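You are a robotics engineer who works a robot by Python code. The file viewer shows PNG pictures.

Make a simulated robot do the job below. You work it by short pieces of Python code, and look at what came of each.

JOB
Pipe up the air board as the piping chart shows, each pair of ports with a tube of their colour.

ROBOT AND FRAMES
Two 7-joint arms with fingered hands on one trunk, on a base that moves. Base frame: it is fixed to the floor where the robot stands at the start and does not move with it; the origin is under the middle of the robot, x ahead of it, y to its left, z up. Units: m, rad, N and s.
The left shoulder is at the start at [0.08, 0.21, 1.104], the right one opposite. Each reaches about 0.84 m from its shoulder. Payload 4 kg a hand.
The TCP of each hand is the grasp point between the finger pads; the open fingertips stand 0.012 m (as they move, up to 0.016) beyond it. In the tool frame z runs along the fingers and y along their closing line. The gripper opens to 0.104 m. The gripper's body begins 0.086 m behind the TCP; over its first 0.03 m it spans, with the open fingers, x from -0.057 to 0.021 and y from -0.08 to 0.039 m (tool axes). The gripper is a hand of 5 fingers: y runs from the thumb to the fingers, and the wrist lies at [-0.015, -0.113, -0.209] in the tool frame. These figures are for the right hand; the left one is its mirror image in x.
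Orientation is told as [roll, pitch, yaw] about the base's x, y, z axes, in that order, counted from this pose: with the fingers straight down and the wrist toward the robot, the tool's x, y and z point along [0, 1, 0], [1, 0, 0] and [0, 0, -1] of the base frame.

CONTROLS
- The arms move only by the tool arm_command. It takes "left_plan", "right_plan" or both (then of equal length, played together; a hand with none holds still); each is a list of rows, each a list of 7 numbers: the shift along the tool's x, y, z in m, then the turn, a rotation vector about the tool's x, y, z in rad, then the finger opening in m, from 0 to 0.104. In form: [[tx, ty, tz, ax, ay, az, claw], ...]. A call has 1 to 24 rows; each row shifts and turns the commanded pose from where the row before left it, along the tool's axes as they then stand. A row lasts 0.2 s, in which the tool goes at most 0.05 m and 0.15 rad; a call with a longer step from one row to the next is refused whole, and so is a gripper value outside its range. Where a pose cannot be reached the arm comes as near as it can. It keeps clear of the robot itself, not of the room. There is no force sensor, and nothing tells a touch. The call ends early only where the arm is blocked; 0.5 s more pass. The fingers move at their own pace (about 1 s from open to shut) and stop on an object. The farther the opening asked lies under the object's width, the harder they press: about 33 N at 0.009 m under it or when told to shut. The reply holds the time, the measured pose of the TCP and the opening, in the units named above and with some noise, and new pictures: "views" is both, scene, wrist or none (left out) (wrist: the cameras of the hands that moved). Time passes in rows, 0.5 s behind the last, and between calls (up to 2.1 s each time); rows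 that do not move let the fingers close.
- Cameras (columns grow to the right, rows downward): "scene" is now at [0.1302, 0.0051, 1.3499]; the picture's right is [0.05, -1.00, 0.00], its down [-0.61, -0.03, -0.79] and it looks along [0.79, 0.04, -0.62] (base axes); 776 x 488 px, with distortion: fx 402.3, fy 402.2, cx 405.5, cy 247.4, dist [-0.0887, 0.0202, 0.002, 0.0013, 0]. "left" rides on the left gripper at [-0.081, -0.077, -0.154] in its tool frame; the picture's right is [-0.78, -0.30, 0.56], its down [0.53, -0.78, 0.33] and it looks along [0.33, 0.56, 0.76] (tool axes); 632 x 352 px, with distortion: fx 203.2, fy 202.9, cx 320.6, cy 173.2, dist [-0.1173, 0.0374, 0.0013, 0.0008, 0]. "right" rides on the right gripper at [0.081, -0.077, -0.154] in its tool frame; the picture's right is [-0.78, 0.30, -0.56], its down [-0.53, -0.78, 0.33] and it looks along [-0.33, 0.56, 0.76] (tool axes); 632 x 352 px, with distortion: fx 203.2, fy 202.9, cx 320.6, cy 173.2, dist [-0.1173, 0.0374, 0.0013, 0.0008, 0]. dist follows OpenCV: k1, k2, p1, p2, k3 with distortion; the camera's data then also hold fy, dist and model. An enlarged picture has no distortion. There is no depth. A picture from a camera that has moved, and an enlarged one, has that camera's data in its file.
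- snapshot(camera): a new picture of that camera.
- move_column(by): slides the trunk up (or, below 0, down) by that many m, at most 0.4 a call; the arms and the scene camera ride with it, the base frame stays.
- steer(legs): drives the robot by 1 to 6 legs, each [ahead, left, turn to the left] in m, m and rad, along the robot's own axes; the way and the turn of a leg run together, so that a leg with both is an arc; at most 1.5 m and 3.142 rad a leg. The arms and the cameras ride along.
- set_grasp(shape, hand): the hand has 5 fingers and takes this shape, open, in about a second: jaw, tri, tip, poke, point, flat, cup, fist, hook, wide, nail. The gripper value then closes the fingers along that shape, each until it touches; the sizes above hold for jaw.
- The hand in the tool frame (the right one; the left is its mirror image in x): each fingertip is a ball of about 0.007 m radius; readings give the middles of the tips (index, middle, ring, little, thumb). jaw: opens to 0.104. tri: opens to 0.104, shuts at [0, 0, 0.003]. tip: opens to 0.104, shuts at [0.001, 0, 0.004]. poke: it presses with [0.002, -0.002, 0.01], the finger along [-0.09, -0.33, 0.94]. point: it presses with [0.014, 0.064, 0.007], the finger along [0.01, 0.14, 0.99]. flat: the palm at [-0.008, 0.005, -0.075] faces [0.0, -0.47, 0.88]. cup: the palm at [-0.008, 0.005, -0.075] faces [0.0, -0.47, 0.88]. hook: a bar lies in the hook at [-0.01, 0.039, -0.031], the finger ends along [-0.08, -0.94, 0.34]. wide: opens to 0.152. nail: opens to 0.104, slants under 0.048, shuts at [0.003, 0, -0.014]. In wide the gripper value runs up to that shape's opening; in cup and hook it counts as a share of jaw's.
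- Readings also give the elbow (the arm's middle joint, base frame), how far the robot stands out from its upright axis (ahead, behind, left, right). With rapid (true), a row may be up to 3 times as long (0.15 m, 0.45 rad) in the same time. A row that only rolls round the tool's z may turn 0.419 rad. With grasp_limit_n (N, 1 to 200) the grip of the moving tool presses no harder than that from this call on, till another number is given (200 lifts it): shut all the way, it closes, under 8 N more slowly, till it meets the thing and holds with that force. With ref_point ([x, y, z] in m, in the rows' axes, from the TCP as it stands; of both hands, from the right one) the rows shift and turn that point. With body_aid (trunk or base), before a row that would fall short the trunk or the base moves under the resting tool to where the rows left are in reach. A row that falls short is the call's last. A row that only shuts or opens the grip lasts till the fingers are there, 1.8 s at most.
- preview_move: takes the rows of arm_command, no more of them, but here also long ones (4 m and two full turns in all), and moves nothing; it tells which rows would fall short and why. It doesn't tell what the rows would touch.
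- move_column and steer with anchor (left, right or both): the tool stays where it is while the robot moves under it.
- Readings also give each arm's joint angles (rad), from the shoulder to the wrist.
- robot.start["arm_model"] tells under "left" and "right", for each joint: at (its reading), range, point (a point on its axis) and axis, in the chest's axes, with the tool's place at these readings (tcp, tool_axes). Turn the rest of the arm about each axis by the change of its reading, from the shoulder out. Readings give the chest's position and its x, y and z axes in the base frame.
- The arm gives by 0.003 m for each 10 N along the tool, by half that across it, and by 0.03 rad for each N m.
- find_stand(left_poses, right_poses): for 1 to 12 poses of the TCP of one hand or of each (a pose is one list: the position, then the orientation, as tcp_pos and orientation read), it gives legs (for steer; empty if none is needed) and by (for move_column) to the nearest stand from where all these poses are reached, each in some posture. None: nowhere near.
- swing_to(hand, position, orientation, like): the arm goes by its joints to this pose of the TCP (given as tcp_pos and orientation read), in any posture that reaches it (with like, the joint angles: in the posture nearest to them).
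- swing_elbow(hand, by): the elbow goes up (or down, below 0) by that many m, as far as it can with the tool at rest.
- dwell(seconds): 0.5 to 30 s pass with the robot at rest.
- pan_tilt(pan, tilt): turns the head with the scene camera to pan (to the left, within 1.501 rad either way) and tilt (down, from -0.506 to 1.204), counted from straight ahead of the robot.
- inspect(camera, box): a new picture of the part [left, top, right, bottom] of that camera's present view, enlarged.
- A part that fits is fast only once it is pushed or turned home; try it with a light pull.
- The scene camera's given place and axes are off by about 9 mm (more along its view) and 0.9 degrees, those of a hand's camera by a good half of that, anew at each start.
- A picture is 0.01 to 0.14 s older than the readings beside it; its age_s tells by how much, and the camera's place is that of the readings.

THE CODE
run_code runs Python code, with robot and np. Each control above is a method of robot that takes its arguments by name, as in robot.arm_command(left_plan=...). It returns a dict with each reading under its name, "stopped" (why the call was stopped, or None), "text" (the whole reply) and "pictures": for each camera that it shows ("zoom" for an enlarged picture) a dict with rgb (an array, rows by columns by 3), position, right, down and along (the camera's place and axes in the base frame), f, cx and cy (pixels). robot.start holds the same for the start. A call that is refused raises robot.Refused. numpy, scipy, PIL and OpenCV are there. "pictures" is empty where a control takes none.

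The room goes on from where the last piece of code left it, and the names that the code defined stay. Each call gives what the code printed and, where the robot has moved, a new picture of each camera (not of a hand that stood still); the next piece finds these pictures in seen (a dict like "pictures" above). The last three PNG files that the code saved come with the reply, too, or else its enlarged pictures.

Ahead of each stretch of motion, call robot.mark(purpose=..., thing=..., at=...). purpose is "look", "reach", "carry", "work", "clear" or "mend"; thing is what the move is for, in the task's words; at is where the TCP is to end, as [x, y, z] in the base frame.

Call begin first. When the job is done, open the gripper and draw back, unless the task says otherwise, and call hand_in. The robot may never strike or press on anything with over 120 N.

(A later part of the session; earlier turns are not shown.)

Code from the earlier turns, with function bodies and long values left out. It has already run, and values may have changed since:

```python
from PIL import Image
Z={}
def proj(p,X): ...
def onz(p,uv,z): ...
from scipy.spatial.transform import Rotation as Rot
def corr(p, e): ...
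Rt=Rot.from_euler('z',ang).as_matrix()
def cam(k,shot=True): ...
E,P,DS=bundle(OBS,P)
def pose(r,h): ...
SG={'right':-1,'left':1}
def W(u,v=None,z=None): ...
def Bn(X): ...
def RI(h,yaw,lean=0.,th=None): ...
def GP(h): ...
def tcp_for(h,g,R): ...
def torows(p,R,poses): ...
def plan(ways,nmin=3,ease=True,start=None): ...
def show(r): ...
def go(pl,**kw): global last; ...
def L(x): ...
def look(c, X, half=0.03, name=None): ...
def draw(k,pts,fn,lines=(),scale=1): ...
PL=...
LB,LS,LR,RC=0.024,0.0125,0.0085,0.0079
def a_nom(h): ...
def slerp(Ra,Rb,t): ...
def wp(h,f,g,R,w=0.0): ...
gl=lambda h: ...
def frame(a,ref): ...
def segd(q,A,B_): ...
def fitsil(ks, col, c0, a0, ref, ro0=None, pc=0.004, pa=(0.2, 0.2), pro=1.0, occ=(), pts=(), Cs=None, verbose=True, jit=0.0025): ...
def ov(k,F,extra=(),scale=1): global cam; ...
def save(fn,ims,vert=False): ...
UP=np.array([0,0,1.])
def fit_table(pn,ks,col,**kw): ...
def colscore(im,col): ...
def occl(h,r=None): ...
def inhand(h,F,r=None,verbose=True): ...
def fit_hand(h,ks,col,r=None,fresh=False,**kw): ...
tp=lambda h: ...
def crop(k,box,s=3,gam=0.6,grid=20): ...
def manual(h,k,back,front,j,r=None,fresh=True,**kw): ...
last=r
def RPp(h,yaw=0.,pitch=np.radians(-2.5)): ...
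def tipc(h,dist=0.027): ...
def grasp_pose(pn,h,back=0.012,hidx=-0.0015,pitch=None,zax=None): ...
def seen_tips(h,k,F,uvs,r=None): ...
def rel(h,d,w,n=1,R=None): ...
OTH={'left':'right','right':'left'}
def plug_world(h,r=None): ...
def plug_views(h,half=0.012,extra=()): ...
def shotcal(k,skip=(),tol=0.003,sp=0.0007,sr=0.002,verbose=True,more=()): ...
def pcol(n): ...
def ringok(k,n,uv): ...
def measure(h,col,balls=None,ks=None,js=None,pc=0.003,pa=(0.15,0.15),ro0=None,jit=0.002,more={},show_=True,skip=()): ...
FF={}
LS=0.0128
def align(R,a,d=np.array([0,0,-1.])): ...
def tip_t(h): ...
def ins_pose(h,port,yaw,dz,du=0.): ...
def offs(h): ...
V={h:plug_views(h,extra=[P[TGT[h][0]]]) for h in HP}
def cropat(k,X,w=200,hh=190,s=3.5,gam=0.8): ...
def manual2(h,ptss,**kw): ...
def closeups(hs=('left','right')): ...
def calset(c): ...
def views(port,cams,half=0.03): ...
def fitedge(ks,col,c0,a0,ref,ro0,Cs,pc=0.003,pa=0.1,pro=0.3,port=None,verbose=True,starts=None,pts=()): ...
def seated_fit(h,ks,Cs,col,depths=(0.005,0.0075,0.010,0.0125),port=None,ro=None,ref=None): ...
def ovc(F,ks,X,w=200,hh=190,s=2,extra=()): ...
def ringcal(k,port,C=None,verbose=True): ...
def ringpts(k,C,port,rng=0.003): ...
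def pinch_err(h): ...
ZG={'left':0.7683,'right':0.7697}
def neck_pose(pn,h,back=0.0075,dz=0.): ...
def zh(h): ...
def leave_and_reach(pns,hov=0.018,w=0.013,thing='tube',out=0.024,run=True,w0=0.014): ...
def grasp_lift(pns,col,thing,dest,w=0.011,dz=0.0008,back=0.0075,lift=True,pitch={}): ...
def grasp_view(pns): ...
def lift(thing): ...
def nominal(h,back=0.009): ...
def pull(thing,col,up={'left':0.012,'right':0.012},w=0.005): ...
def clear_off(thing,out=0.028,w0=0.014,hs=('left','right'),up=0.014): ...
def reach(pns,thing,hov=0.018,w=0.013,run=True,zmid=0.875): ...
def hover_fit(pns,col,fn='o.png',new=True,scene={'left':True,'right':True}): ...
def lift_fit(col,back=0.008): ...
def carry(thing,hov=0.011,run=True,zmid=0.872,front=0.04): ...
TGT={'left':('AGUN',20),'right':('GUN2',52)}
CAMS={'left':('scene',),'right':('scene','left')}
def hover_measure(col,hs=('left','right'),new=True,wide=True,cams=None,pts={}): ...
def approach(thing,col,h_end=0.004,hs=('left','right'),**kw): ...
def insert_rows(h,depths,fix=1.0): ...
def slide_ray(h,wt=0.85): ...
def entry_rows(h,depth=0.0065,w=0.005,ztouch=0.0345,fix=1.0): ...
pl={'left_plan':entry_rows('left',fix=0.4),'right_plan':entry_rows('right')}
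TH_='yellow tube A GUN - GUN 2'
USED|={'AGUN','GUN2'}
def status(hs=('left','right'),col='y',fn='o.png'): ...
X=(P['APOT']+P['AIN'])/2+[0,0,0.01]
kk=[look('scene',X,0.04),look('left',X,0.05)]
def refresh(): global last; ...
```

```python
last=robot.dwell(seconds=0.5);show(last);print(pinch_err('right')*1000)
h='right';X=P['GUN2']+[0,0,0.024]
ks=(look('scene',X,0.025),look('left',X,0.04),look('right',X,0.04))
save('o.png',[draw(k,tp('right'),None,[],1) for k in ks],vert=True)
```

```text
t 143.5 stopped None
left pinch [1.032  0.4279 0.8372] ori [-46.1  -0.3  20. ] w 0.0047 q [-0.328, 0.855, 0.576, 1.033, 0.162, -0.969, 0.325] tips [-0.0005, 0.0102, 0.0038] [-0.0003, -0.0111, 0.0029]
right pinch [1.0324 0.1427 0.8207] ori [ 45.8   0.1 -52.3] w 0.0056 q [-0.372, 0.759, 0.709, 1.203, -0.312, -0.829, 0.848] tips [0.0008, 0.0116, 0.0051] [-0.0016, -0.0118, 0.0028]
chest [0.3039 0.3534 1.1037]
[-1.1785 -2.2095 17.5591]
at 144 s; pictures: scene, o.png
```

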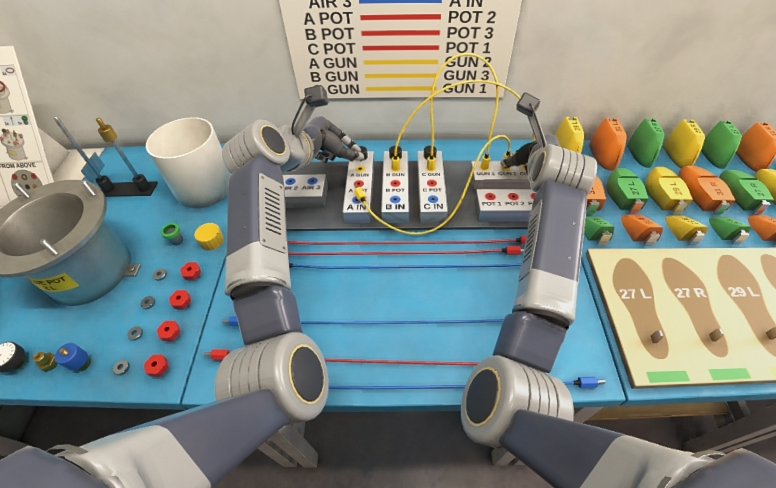

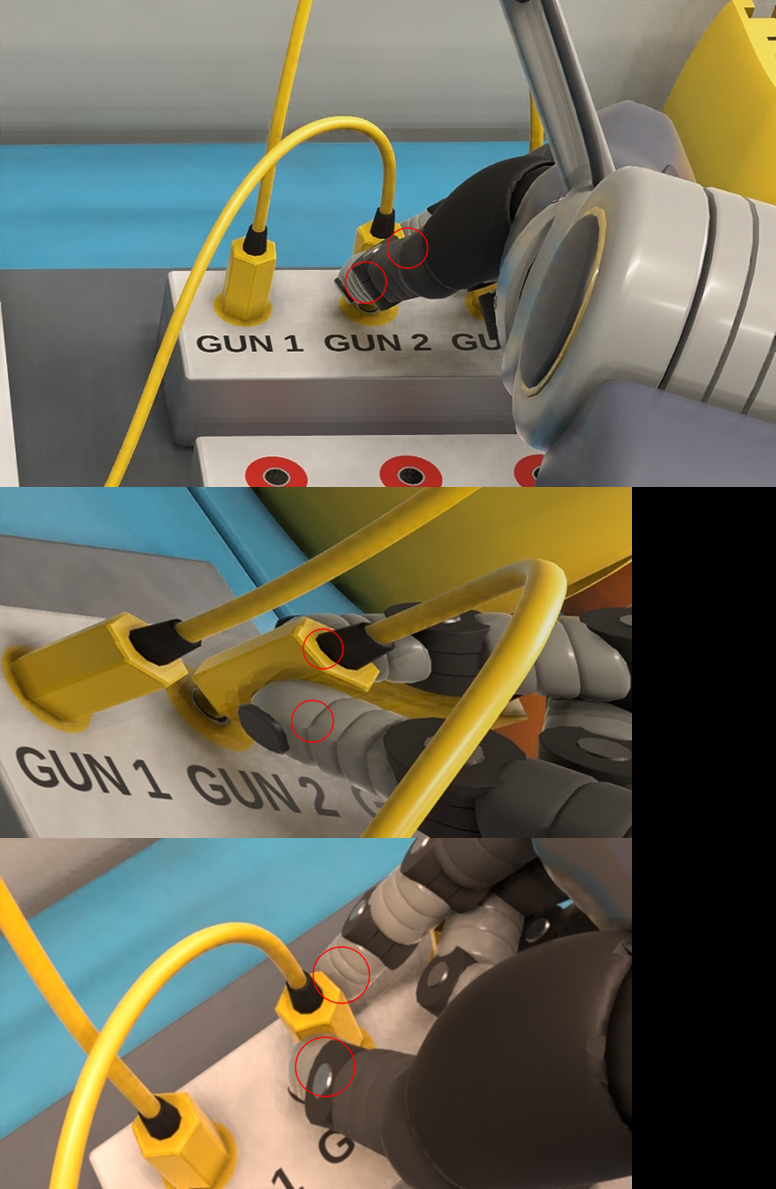

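```python
def to_neck(h,z,off=(0.0,0.0005),wo=0.015):
    p,R=pose(last,h);port=P[TGT[h][0]];m=np.array([0,-0.0018,0.0045]);R2=RI(h,np.radians(TGT[h][1]))
    g0=p+R@m;g1=port+W(off[0],off[1],z)
    poses=[(p,R,wo)]+[(g0+(g1-g0)*f-slerp(R,R2,f)@m,slerp(R,R2,f),wo) for f in (0.4,0.8,1.0)]+[(g1-R2@m,R2,0.0)]
    return torows(p,R,poses)
def mid_err(h):
    p,R=pose(last,h);return Bn(p+R@np.array([0,-0.0018,0.0045])-P[TGT[h][0]])
robot.mark(purpose='mend',thing=TH_,at=L(P['GUN2']+[0,0,0.036]))
go({'right_plan':to_neck('right',0.0365,off=(0.0008,0.0))},grasp_limit_n=5)
print(mid_err('right')*1000)
status(('right',),col='y')
k=look('right',P['GUN2']+[0,0,0.03],0.03);save('l.png',[draw(k,tp('right'),None,[],1)])
```

```text
t 145.8 stopped None
left pinch [1.0323 0.4279 0.8368] ori [-46.1  -0.3  20. ] w 0.0047 q [-0.328, 0.855, 0.576, 1.037, 0.162, -0.969, 0.325] tips [-0.0005, 0.0102, 0.0038] [-0.0003, -0.0111, 0.0029]
right pinch [1.0359 0.1441 0.8401] ori [ 45.7  -0.1 -51.7] w 0.0 q [-0.367, 0.791, 0.696, 1.223, -0.314, -0.878, 0.834] tips [0.0003, 0.0075, 0.005] [0.0001, -0.0092, 0.0042]
chest [0.3059 0.3528 1.1022]
[ 1.8022  1.0116 36.8569]
right pinch-port (read) mm [ 2.6  0.4 36.9]
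inl 200/241 roll 0 others [(195, np.float64(0.1)), (194, np.float64(0.1)), (194, np.float64(0.1))]
  >> GUN2 gap mm 2.3 top leans (u,v) deg [2.9 0.7] tip off [-1.   0.1]
at 147 s; pictures: scene, right, o.png, l.png
```

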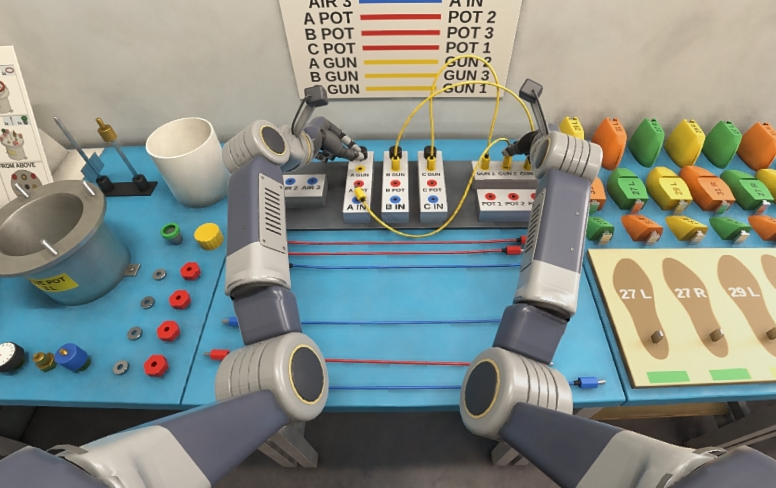

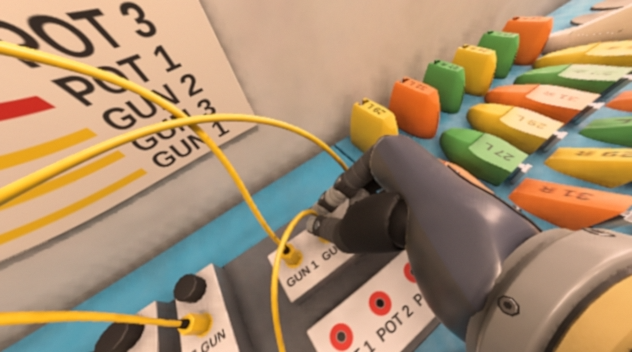

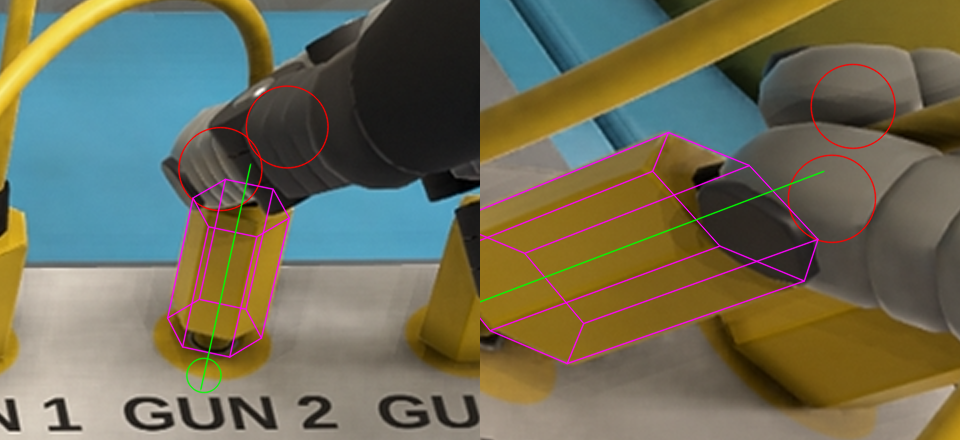

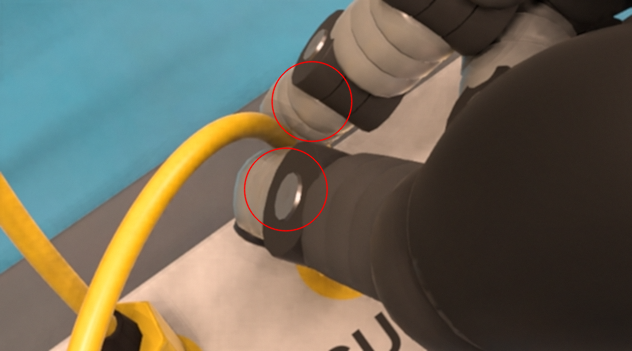

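```python
robot.mark(purpose='work',thing=TH_,at=L(P['GUN2']+[0,0,0.027]))
go({'right_plan':rel('right',[-0.0012,-0.0003,-0.018],0.0,6)},grasp_limit_n=10)
print(mid_err('right')*1000)
status(('right',),col='y')
save('l.png',[Z[k]['rgb'] for k in V['right']],vert=True)
```

```text
t 148.8 stopped None
left pinch [1.031  0.4273 0.8389] ori [-46.2  -0.5  20. ] w 0.0047 q [-0.326, 0.857, 0.576, 1.028, 0.162, -0.965, 0.325] tips [-0.0005, 0.0102, 0.0038] [-0.0003, -0.0111, 0.0029]
right pinch [1.0357 0.1448 0.8343] ori [ 47.   -0.6 -51.9] w 0.0 q [-0.365, 0.768, 0.698, 1.206, -0.293, -0.827, 0.838] tips [0.001, 0.0059, 0.0053] [0.0006, -0.0077, 0.0041]
chest [0.3029 0.3537 1.1033]
[ 1.6579  1.6954 31.0125]
right pinch-port (read) mm [ 2.8  1.4 31.5]
inl 191/224 roll -3 others [(178, np.float64(0.1)), (172, np.float64(0.2)), (118, np.float64(1.9))]
  >> GUN2 gap mm -0.4 top leans (u,v) deg [3.3 0.7] tip off [-0.3 -0.1]
at 149 s; pictures: scene, right, o.png, l.png
```

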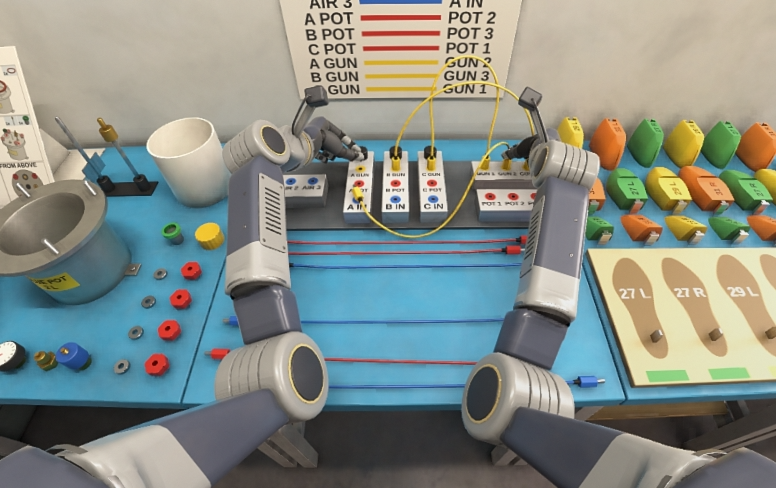

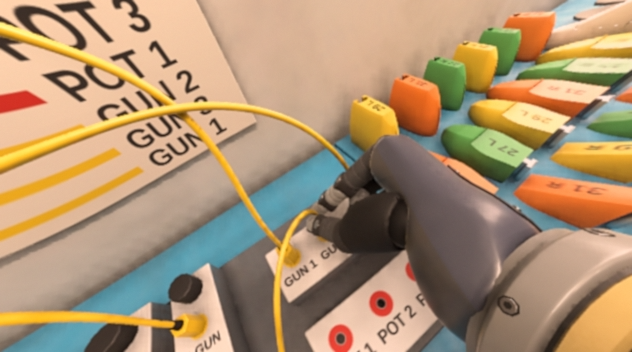

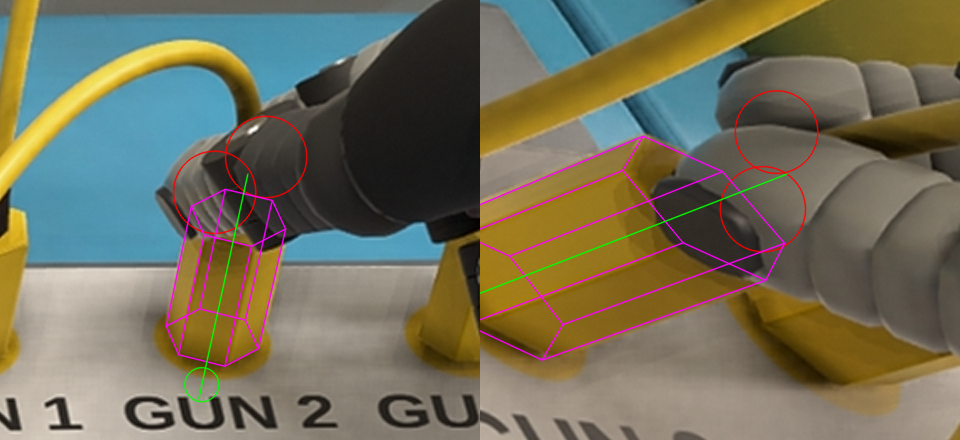

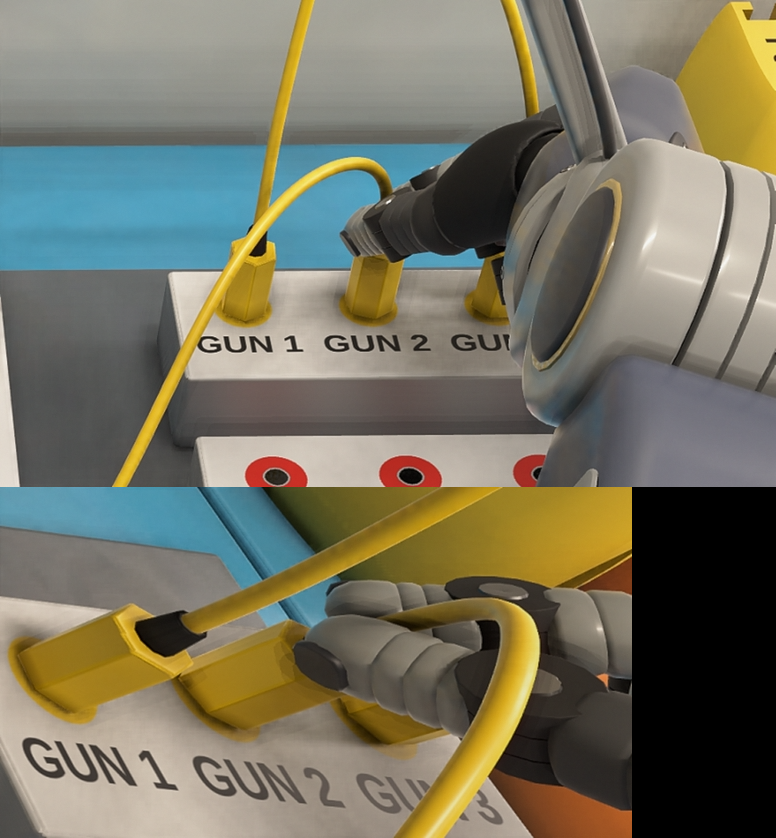

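```python
def pull(thing,col,hs=('left','right'),up=None,extra=0.004):
    up=up or {h:0.012 for h in hs}
    pl={h+'_plan':rel(h,[0,0,up[h]],0.0,2)+rel(h,[0,0,extra],0.0,2) for h in hs}
    robot.mark(purpose='work',thing=thing+', light pull',at=L(np.array(last[hs[-1]+'_tcp_pos'])+[0,0,extra]))
    go(pl,grasp_limit_n=5);status(hs,col=col)
pull(TH_,'y',('right',))
X=W(0.958,0.424,0.809)
kk=[look('scene',X,0.035),look('left',X,0.045)]
save('l.png',[Z[k]['rgb'] for k in kk],vert=True);print(kk)
```

```text
t 150.8 stopped None
left pinch [1.0318 0.4279 0.8366] ori [-46.   -0.3  20. ] w 0.0047 q [-0.328, 0.855, 0.576, 1.037, 0.162, -0.97, 0.326] tips [-0.0005, 0.0102, 0.0038] [-0.0003, -0.0111, 0.0029]
right pinch [1.0364 0.1452 0.8367] ori [ 45.8   0.  -51.8] w 0.0 q [-0.367, 0.78, 0.695, 1.222, -0.311, -0.869, 0.838] tips [0.001, 0.0048, 0.0048] [-0.0002, -0.0094, 0.0039]
chest [0.306  0.3529 1.1036]
right pinch-port (read) mm [ 2.2  2.6 33.9]
inl 181/243 roll 0 others [(178, np.float64(0.1)), (178, np.float64(0.0)), (177, np.float64(0.1))]
  >> GUN2 gap mm 0.0 top leans (u,v) deg [1.8 1.4] tip off [ 0.  -0.5]
['s_294', 'l_295']
at 151 s; pictures: scene, o.png, l.png
```

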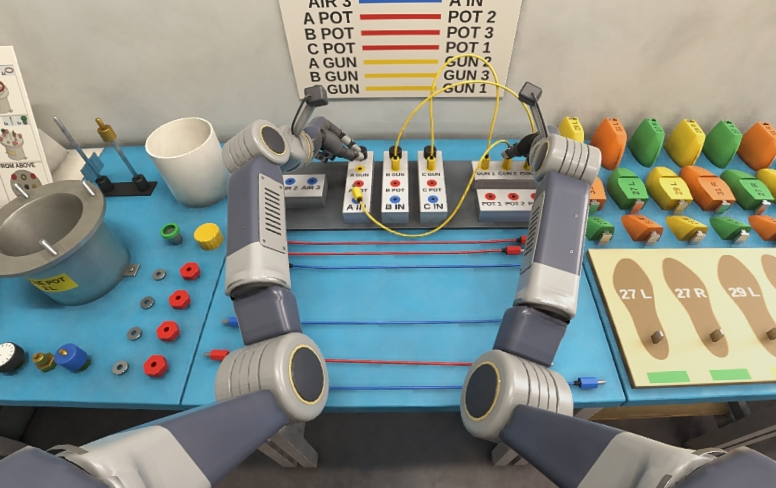

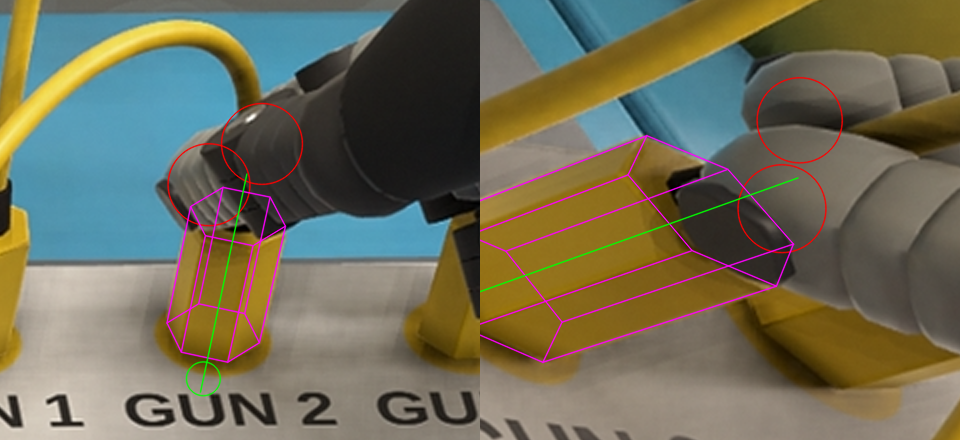

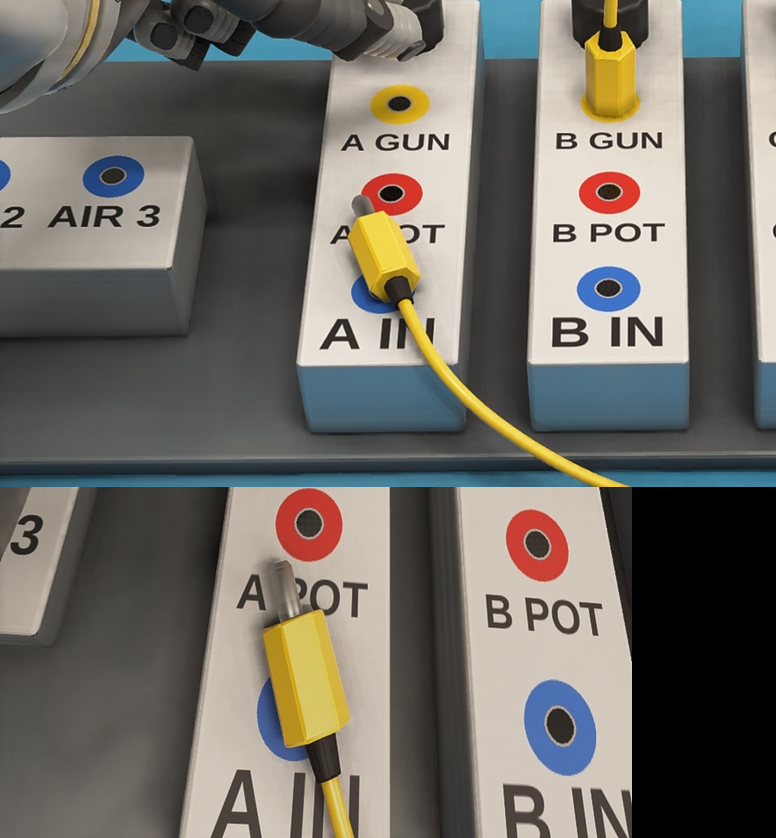

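```python
Cs={'s_294':shotcal('s_294',skip=['AIN','APOT']),'l_295':shotcal('l_295',skip=['AIN'],sp=0.0015,sr=0.004)}
ks=list(Cs)
a0=W(np.cos(0.35),np.sin(0.35),0)
c0=onz(Cs['s_294'],np.array([398,281.]),0.809);print(Bn(c0))
F0=fitsil(ks,'y',c0,a0,UP,ro0=None,pc=0.004,pa=(0.2,0.1),Cs=Cs)
F=fitedge(ks,'y',F0['c'],F0['a'],UP,F0['ro'],Cs,pc=0.003,pa=0.08)
print(Bn(F['c']),Bn(F['a']),np.degrees(F['ro']))
FL=F
save('o.png',[ov(k,F) for k in ks],vert=True)
```

```text
s_294 ['AGUN', 'AIR3', 'BIN', 'BPOT'] corr [-0.0001 -0.0001 -0.      0.0005 -0.0004  0.0003] max res 0.3
l_295 ['APOT', 'BIN', 'BPOT'] corr [ 0.0008 -0.0003 -0.0013 -0.0004  0.002   0.0002] max res 0.9
[0.944  0.4211 0.809 ]
inliers 116/134 back [0.9431 0.4218 0.8088] tip [0.9773 0.435  0.8111] axis [0.9313 0.3589 0.0622] roll -55 sd [0.0001 0.0001 0.0004 0.0048 0.0172 0.0283]
inl 196/235 roll -62 others []
[0.9429 0.4216 0.8084] [0.9311 0.3573 0.0734] -61.67041917596057
at 151 s; pictures: o.png
```

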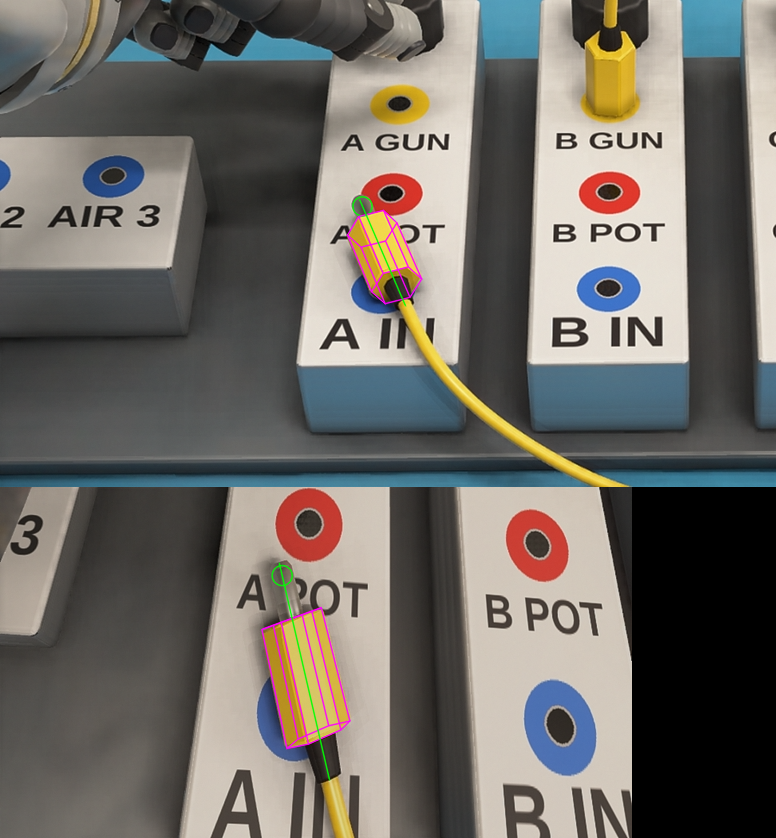

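```python
from scipy.optimize import minimize
NS=24;LT=0.51-2*(LB+LS+LR)   # free tube length
def skew(v):
    K=np.zeros(v.shape[:-1]+(3,3));K[...,0,1]=-v[...,2];K[...,0,2]=v[...,1];K[...,1,0]=v[...,2];K[...,1,2]=-v[...,0];K[...,2,0]=-v[...,1];K[...,2,1]=v[...,0];return K
def floor_z(x):
    z=np.full(len(x),0.763)
    z=np.where((x[:,0]>0.905)&(x[:,1]>0.06)&(x[:,1]<0.64),0.771,z)
    return z
def rod_fk(th,p0,R0_,l):
    Rs=Rot.from_rotvec(th).as_matrix();R=R0_;x=[p0];Fr=[]
    for i in range(len(th)):
        R=R@Rs[i];Fr.append(R)
        if i<len(th)-1: x.append(x[-1]+R[:,2]*l)
    return np.array(x),np.array(Fr)
def rod_solve(th0,A,B,Lg,Lt=LT,kt=0.8,maxiter=400):
    # A,B: (point, frame) at the tube's ends, bench coordinates; frame z along the tube from A to B
    l=Lt/NS;kk=np.ones((NS+1,1))*np.array([1,1,kt])/l;kk[0]*=2;kk[-1]*=2;w=l/Lg**3
    Kp=3e5;Kr=600.;Kc=2e5
    def f(y):
        th=y.reshape(-1,3);x,Fr=rod_fk(th,A[0],A[1],l)
        pen=np.maximum(floor_z(x)-x[:,2],0);d=x[-1]-B[0];e=Rot.from_matrix(Fr[-1]@B[1].T).as_rotvec()
        E_=0.5*(kk*th**2).sum()+w*(x[:,2]-0.8).sum()+0.5*Kp*d@d+0.5*Kr*e@e+0.5*Kc*(pen**2).sum()
        G=np.zeros_like(x);G[:,2]=w-Kc*pen;G[-1]+=Kp*d
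        SGm=np.cumsum(G[::-1],0)[::-1];SM=np.cumsum(np.cross(x,G)[::-1],0)[::-1]
        T=SM-np.cross(x,SGm)+Kr*e
        Tl=np.einsum('nji,nj->ni',Fr,T);a=np.linalg.norm(th,axis=1)[:,None,None]+1e-9;K=skew(th)
        Jr=np.eye(3)-(1-np.cos(a))/a**2*K+(a-np.sin(a))/a**3*K@K
        return E_,(kk*th+np.einsum('nji,nj->ni',Jr,Tl)).ravel()
    s=minimize(f,th0.ravel(),jac=True,method='L-BFGS-B',options=dict(maxiter=maxiter,maxcor=40))
    th=s.x.reshape(-1,3);x,Fr=rod_fk(th,A[0],A[1],l)
    return th,x,s.fun
def endframe(h,Rh,g,back=0.0):
    # tube end for a hand pose (bench): returns point and frame (z along the tube from the right end to the left end; x = closing line)
    Rb=Rt.T@Rh;a=Rb@a_nom(h);y=Rb[:,1];z=a if h=='left' else -a
    return (np.array(g)-a*back,np.c_[y,np.cross(z,y),z])
def endport(h,port,yaw): return endframe(h,RI(h,np.radians(yaw)),Bn(P[port])+[0,0,LB+LR])
def endpick(h,pp): 
    side=SG[h];a=np.array([np.sin(pp[3]),side*np.cos(pp[3]),0]);return endframe(h,RPp(h,-side*pp[3],0.),np.array(pp[:3])-a*LR)
def blend(A,B,f): return (A[0]*(1-f)+B[0]*f,slerp(A[1],B[1],f))
def rod_path(th,ends,Lg,sub=4):
    out=[]
    for (A0,B0),(A1,B1) in zip(ends[:-1],ends[1:]):
        for i in range(1,sub+1):
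            th,x,E_=rod_solve(th+np.random.randn(*th.shape)*0.002,blend(A0,A1,i/sub),blend(B0,B1,i/sub),Lg)
        out.append(x)
    return th,out
import time
PL['LX']=np.array([0.9429,0.4216,0.8084,1.204])
A_t=endpick('right',[0.8,0.14,0.7675,0]);B_t=endpick('left',[0.8,0.14+LT+2*LR,0.7675,0])
A_g=endport('right','GUN2',52);B_x=endpick('left',PL['LX'])
full=robot.snapshot(camera='scene')['pictures']['scene'];Cf=corr(full,E['s'])
im=Image.fromarray(full['rgb']).resize((776*4,488*4),Image.LANCZOS);from PIL import ImageDraw
dr=ImageDraw.Draw(im);SOL={}
for Lg,c in ((0.05,'red'),(0.065,'magenta'),(0.08,'lime')):
    t0=time.time()
    mid=(blend(A_t,A_g,0.6),(np.array([0.9,0.45,0.81]),slerp(B_t[1],B_x[1],0.7)))
    th,xs=rod_path(np.zeros((NS+1,3)),[(A_t,B_t),mid,(A_g,B_x)],Lg);SOL[Lg]=th
    uv=np.array([proj(Cf,W(p)) for p in xs[-1]])*4+1.5;dr.line([tuple(q) for q in uv],fill=c,width=2);print(Lg,time.time()-t0,xs[-1][:,2].max(),xs[-1][:,2].min())
im.crop((1300,150,2300,1050)).save('o.png')
```

```text
0.05 0.9041252136230469 0.853688111543333 0.7616549899839948
0.065 0.8642103672027588 0.8597283864378419 0.7619552436422745
0.08 0.8329510688781738 0.8655743614338757 0.7626327470286136
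at 151 s; pictures: o.png
```

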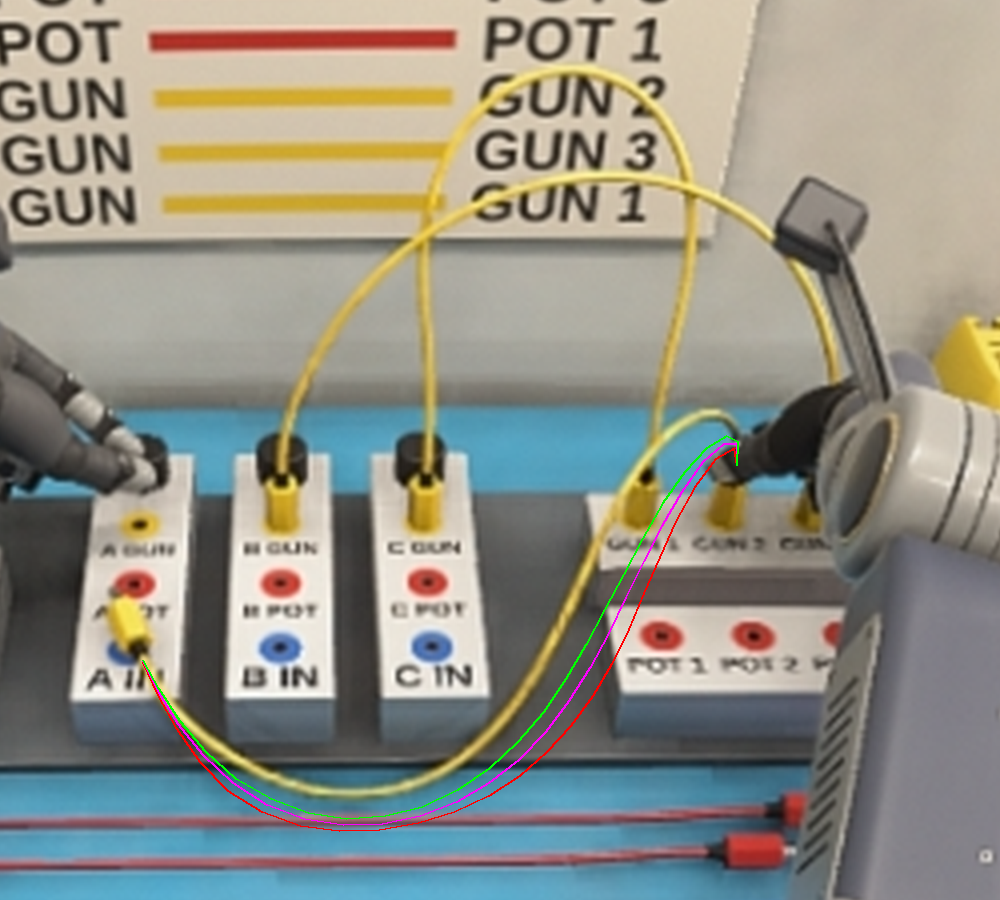

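```python
im=Image.fromarray(full['rgb']).resize((776*4,488*4),Image.LANCZOS);dr=ImageDraw.Draw(im)
def arch0(A,B,Lg):
    th=np.zeros((NS+1,3));
    # planar start: uniform bend about the u axis
    ax=A[1].T@np.array([-1.,0,0]);th[:]=ax*np.pi/NS;th[0]/=2;th[-1]/=2
    for i in range(3): th,x,E_=rod_solve(th+np.random.randn(*th.shape)*0.003,A,B,Lg,maxiter=800)
    return th,x
for Lg,c in ((0.08,'red'),(0.10,'magenta'),(0.125,'lime')):
    th,xs=rod_path(np.zeros((NS+1,3)),[(A_t,B_t),mid,(A_g,B_x)],Lg);th,x,_=rod_solve(th,A_g,B_x,Lg,maxiter=2000);SOL[Lg]=th
    cur=[x]
    for pl_,pr_ in (('CGUN','GUN1'),('BGUN','GUN3')):
        th,x=arch0(endport('right',pr_,20),endport('left',pl_,20),Lg);cur.append(x);print(Lg,pl_,x[:,2].max().round(3),x[NS//2].round(3))
    for x in cur:
        uv=np.array([proj(Cf,W(p)) for p in x])*4+1.5;dr.line([tuple(q) for q in uv],fill=c,width=2)
im.crop((1300,150,2300,1050)).save('o.png')
```

```text
0.08 CGUN 0.869 [0.896 0.235 0.806]
0.08 BGUN 0.873 [1.145 0.23  0.829]
0.1 CGUN 0.97 [1.13  0.241 0.97 ]
0.1 BGUN 0.97 [1.032 0.231 0.97 ]
0.125 CGUN 1.009 [1.032 0.24  1.009]
0.125 BGUN 0.972 [1.032 0.231 0.972]
at 151 s; pictures: o.png
```

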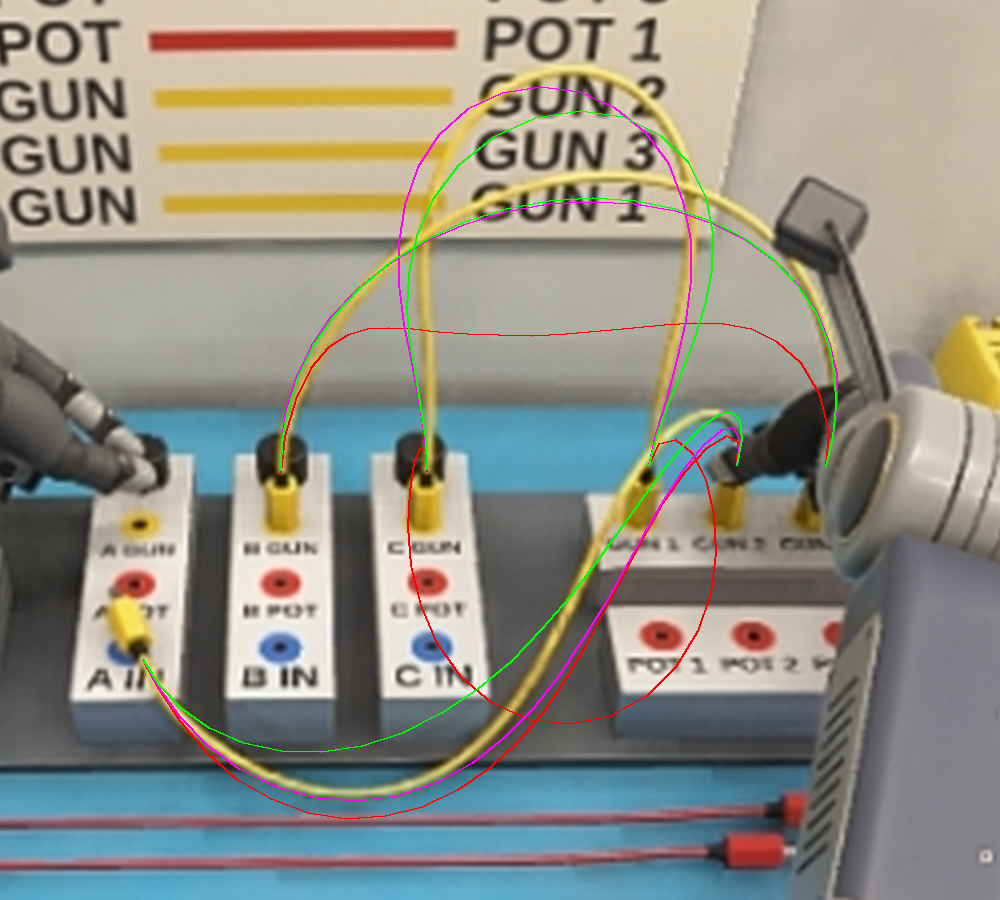

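```python
LT=0.435;LG=0.102
def rod_solve2(th,A,B,Lg=None,it=700): return rod_solve(th,A,B,Lg or LG,Lt=LT,maxiter=it)
def rod_path(th,ends,Lg=None,sub=4):
    out=[]
    for (A0,B0),(A1,B1) in zip(ends[:-1],ends[1:]):
        for i in range(1,sub+1):
            th,x,E_=rod_solve2(th+np.random.randn(*th.shape)*0.002,blend(A0,A1,i/sub),blend(B0,B1,i/sub),Lg)
        out.append(x)
    return th,out
th_now,x,_=rod_solve2(SOL[0.10],A_g,B_x,it=3000)
Rp=RPp('left',-PL['LX'][3],np.radians(-1));Ri=RI('left',np.radians(20));print('turn',np.degrees(Rot.from_matrix(Rp.T@Ri).magnitude()))
def test(ws,Lg=None):
    ends=[(A_g,B_x)]+[(A_g,endframe('left',slerp(Rp,Ri,f),g)) for g,f in ws]
    th,xs=rod_path(th_now,ends,Lg);print('   ',[tuple(x[NS//2][[0,2]].round(2)) for x in xs]);return xs
gH=Bn(P['AGUN'])+[0,0,0.056]
np.set_printoptions(legacy='1.25')
for nm,ws in {'low':[((0.93,0.42,0.84),0.05),((0.95,0.43,0.875),0.5),((0.99,0.43,0.885),0.95),(gH,1)],
              'mid':[((0.93,0.42,0.84),0.05),((0.95,0.42,0.93),0.5),((0.99,0.40,0.95),0.95),(gH,1)],
              'high':[((0.93,0.42,0.84),0.05),((0.95,0.42,0.97),0.5),((0.985,0.40,1.02),0.95),(gH,1)],
              'higher':[((0.93,0.42,0.84),0.05),((0.95,0.41,1.0),0.5),((0.985,0.38,1.07),0.95),(gH,1)]}.items():
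    print(nm)
    for Lg in (0.095,0.105): test(ws,Lg)
```

```text
turn 118.8430356915549
low
    [(0.9, 0.8), (0.88, 0.85), (0.92, 0.94), (0.94, 0.93)]
    [(0.89, 0.83), (0.89, 0.9), (0.99, 0.99), (1.03, 0.98)]
mid
    [(0.9, 0.8), (0.88, 0.88), (0.92, 0.97), (0.94, 0.93)]
    [(0.89, 0.83), (0.89, 0.93), (0.98, 1.01), (1.03, 0.98)]
high
    [(0.9, 0.8), (0.89, 0.91), (0.95, 1.01), (0.94, 0.93)]
    [(0.89, 0.83), (0.9, 0.95), (0.99, 1.02), (1.03, 0.98)]
higher
    [(0.9, 0.8), (0.89, 0.93), (0.97, 1.03), (0.94, 0.93)]
    [(0.89, 0.83), (0.9, 0.96), (0.99, 1.03), (1.03, 0.98)]
at 151 s; pictures: none, as the robot has not moved
```

```python
def campose(h,p,R):
    o=np.array([0.081*(-SG[h]),-0.077,-0.154]);s=-SG[h]
    return dict(position=p+R@o,right=R@np.array([-0.78,0.30*s,-0.56*s]),down=R@np.array([-0.53*s,-0.78,0.33]),along=R@np.array([-0.33*s,0.56,0.76]))
def sees(h,g,R,X):
    C=campose(h,tcp_for(h,W(g),R),R);d=X-C['position'];z=d@C['along'];x,y=d@C['right']/z,d@C['down']/z;r2=x*x+y*y;k=1-0.1173*r2+0.0374*r2*r2
    return (round(320+203*x*k),round(173+203*y*k)),round(np.linalg.norm(d),3),Bn(C['position']).round(3)
Rr=pose(last,'right')[1];Rpk=RPp('right',0,np.radians(-1))
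for f in (0.3,0.4,0.5,0.6,0.7,0.85,1.0):
    print(f,sees('right',(0.96,0.11,0.875),slerp(Rr,Rpk,f),P['AGUN']+[0,0,0.02]))
print('RI20',sees('right',(0.96,0.11,0.875),RI('right',np.radians(20)),P['AGUN']+[0,0,0.02]))
print('RI30',sees('right',(0.96,0.11,0.875),RI('right',np.radians(30)),P['AGUN']+[0,0,0.02]))
for f in (0.2,0.3,0.4): print('RI25',f,sees('right',(0.96,0.11,0.875),slerp(RI('right',np.radians(25)),Rpk,f),P['AGUN']+[0,0,0.02]))
```

```text
0.3 ((-985, 360), 0.347, array([0.891, 0.192, 1.036]))
0.4 ((-2800, 135), 0.328, array([0.896, 0.21 , 1.027]))
0.5 ((-9358, -1535), 0.308, array([0.898, 0.227, 1.016]))
0.6 ((-39805, -14395), 0.29, array([0.899, 0.242, 1.002]))
0.7 ((-240670, -142953), 0.272, array([0.898, 0.255, 0.986]))
0.85 ((-10647475, -12078936), 0.251, array([0.892, 0.27 , 0.959]))
1.0 ((-3073840309, -7816513299), 0.238, array([0.882, 0.277, 0.931]))
RI20 ((133, 207), 0.44, array([0.868, 0.082, 1.042]))
RI30 ((108, 241), 0.429, array([0.865, 0.099, 1.042]))
RI25 0.2 ((48, 172), 0.397, array([0.877, 0.138, 1.047]))
RI25 0.3 ((-15, 131), 0.377, array([0.881, 0.161, 1.043]))
RI25 0.4 ((-144, 56), 0.355, array([0.885, 0.184, 1.036]))
at 151 s; pictures: none, as the robot has not moved
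```

```python
def fingerpos(pp,h,back=0.0085):
    side=SG[h];return W(pp[:3])-back*W(np.sin(pp[3]),side*np.cos(pp[3]),0)
Rl=pose(last,'left')[1];gL=fingerpos(PL['LX'],'left')
Rr=pose(last,'right')[1];g0=gl('right');d=-zh('right')*0.028+[0,0,0.014];Rw=RI('right',np.radians(28))
ways={'left':[wp('left',0.2,W(1.022,0.433,0.852),slerp(Rl,Rp,0.14),0.013),wp('left',0.62,W(0.965,0.43,0.858),slerp(Rl,Rp,0.64),0.013),wp('left',1.0,gL+[0,0,0.018],Rp,0.013)],
      'right':[wp('right',0.06,g0,Rr,0.014),wp('right',0.12,g0+d*0.03,Rr,0.014),wp('right',0.45,g0+d,Rr,0.014),wp('right',1.0,W(0.975,0.112,0.875),Rw,0.014)]}
pl=plan(ways,nmin=12)
for r_ in pl['right_plan']: r_[6]=0.014
t=robot.preview_move(**pl)['text'];print(len(pl['left_plan']),t[:t.find('left fingertips')]);print(np.round(pl['right_plan'],4)[:8])
```

```text
23 every row is in reach

[[-0.     -0.     -0.      0.      0.      0.      0.014 ]
 [ 0.      0.      0.      0.      0.      0.      0.014 ]
 [ 0.      0.      0.      0.      0.      0.      0.014 ]
 [-0.0001 -0.     -0.0004  0.      0.      0.      0.014 ]
 [-0.0005  0.     -0.0014  0.      0.      0.      0.014 ]
 [-0.0011  0.0001 -0.0033  0.      0.      0.      0.014 ]
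 [-0.0016  0.0002 -0.0048  0.      0.      0.      0.014 ]
 [-0.0019  0.0001 -0.0057  0.      0.      0.      0.014 ]]
at 151 s; pictures: scene
```

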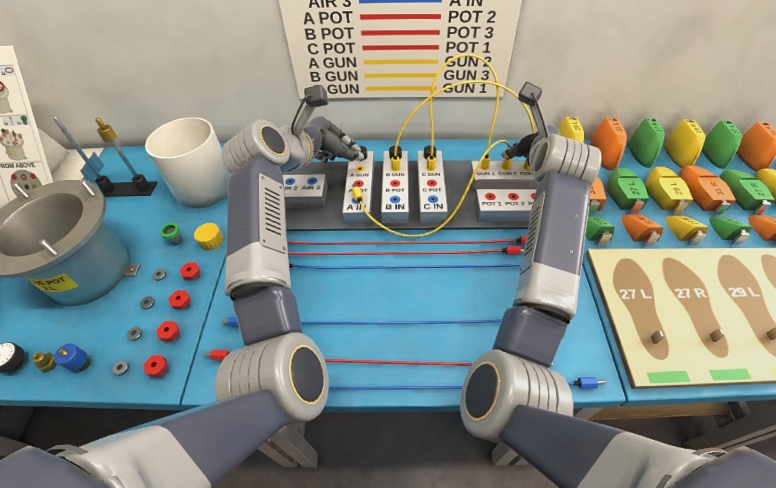

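```python
robot.mark(purpose='mend',thing=TH_+' (loose plug)',at=L(ways['left'][-1][1]))
go(pl)
c=W(PL['LX'][:3])
ks=(look('left',[c,gl('left')],0.024),look('scene',c,0.035),look('right',c,0.04))
save('o.png',[draw(k,tp('left'),None,[],1) for k in ks],vert=True);print(ks)
```

```text
t 155.7 stopped None
left pinch [0.9363 0.4169 0.8291] ori [ 43.7  -1.1 -68.9] w 0.0124 q [-0.213, 0.532, -0.01, 1.515, 0.234, -1.1, -1.237] tips [-0.0008, 0.0132, 0.0045] [0.0003, -0.0133, 0.0025]
right pinch [0.9739 0.1094 0.8763] ori [ 46.4  -0.2 -27.9] w 0.0128 q [-0.119, 0.773, 0.672, 1.374, 0.243, -1.295, 0.22] tips [0.001, 0.014, 0.0039] [-0.0003, -0.015, 0.0032]
chest [0.3058 0.352  1.1046]
('l_296', 's_297', 'r_298')
at 156 s; pictures: scene, right, left, o.png
```

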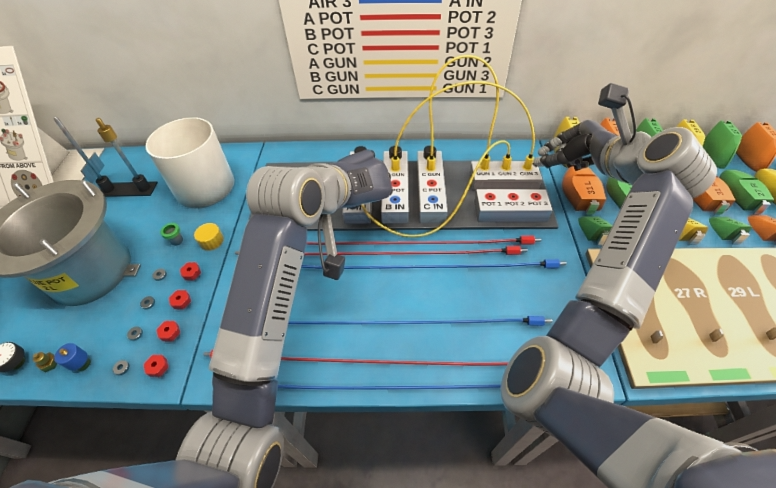

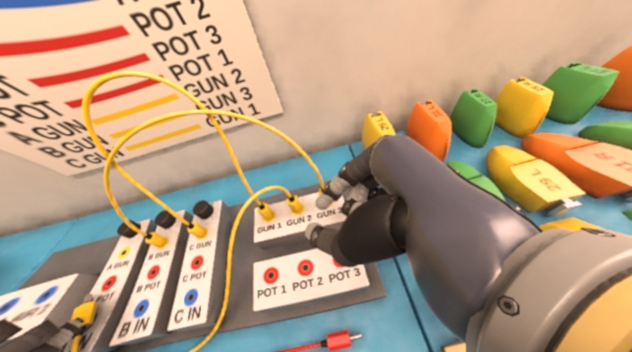

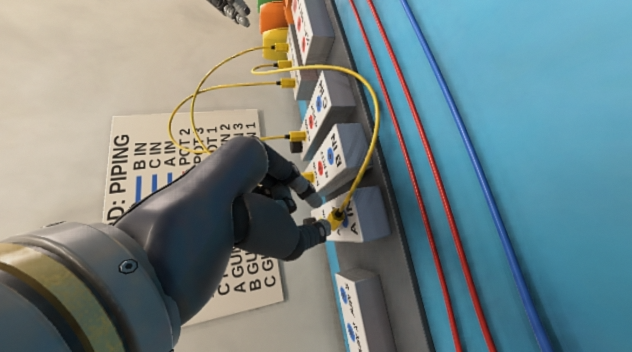

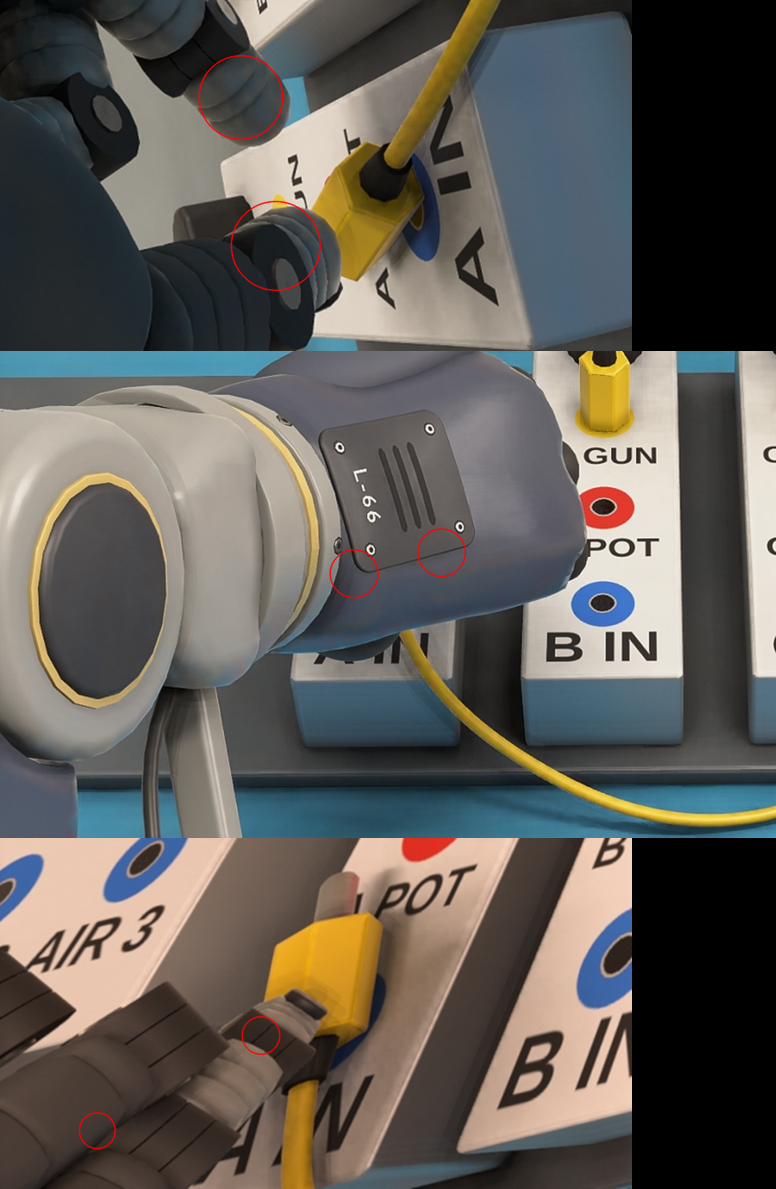

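```python
Cs={'l_296':cam('l_296'),'r_298':cam('r_298')}
kw_=look('right',W(0.97,0.38,0.802),0.07);Cr=shotcal(kw_,skip=['AIN'],sp=0.002,sr=0.005)
d_=np.r_[0,0,0,0,0,0.]
# carry this shot's correction over to the close-up
Cs['r_298']=shotcal('r_298',skip=['AIN'],sp=0.002,sr=0.005,more=(kw_,))
st=[[d0,d1,0,0,0,0] for d0 in (-.002,0,.002) for d1 in (-.003,0,.003)]
F=fitedge(list(Cs),'y',FL['c'],FL['a'],UP,0.,Cs,pc=np.array([0.003,0.003,0.001]),pa=np.array([0.08,0.03]),pro=0.1,starts=st)
print(Bn(F['c']),Bn(F['a']))
F1=fitedge(['l_296'],'y',FL['c'],FL['a'],UP,0.,Cs,pc=np.array([0.0007,0.003,0.002]),pa=np.array([0.04,0.02]),pro=0.05,starts=st);print(Bn(F1['c']),Bn(F1['a']))
save('o.png',[ov(k,F,tp('left')) for k in Cs]+[ov('l_296',F1)],vert=True)
```

```text
r_299 ['APOT', 'BIN', 'BPOT', 'CIN'] corr [-0.0005 -0.0005 -0.0012 -0.0002 -0.0003  0.0016] max res 0.6
r_298 ['APOT', 'BIN', 'BPOT', 'CIN'] corr [-0.0005 -0.0005 -0.0012 -0.0002 -0.0003  0.0016] max res 0.6
inl 133/171 roll 0 others [(125, 0.1), (122, 0.1), (119, 0.1)]
[0.9431 0.4226 0.8074] [0.9321 0.3479 0.1013]
inl 48/56 roll 0 others [(47, 0.1), (46, 0.0), (46, 0.1)]
[0.9428 0.4223 0.8071] [0.9366 0.3468 0.0504]
at 156 s; pictures: o.png
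```

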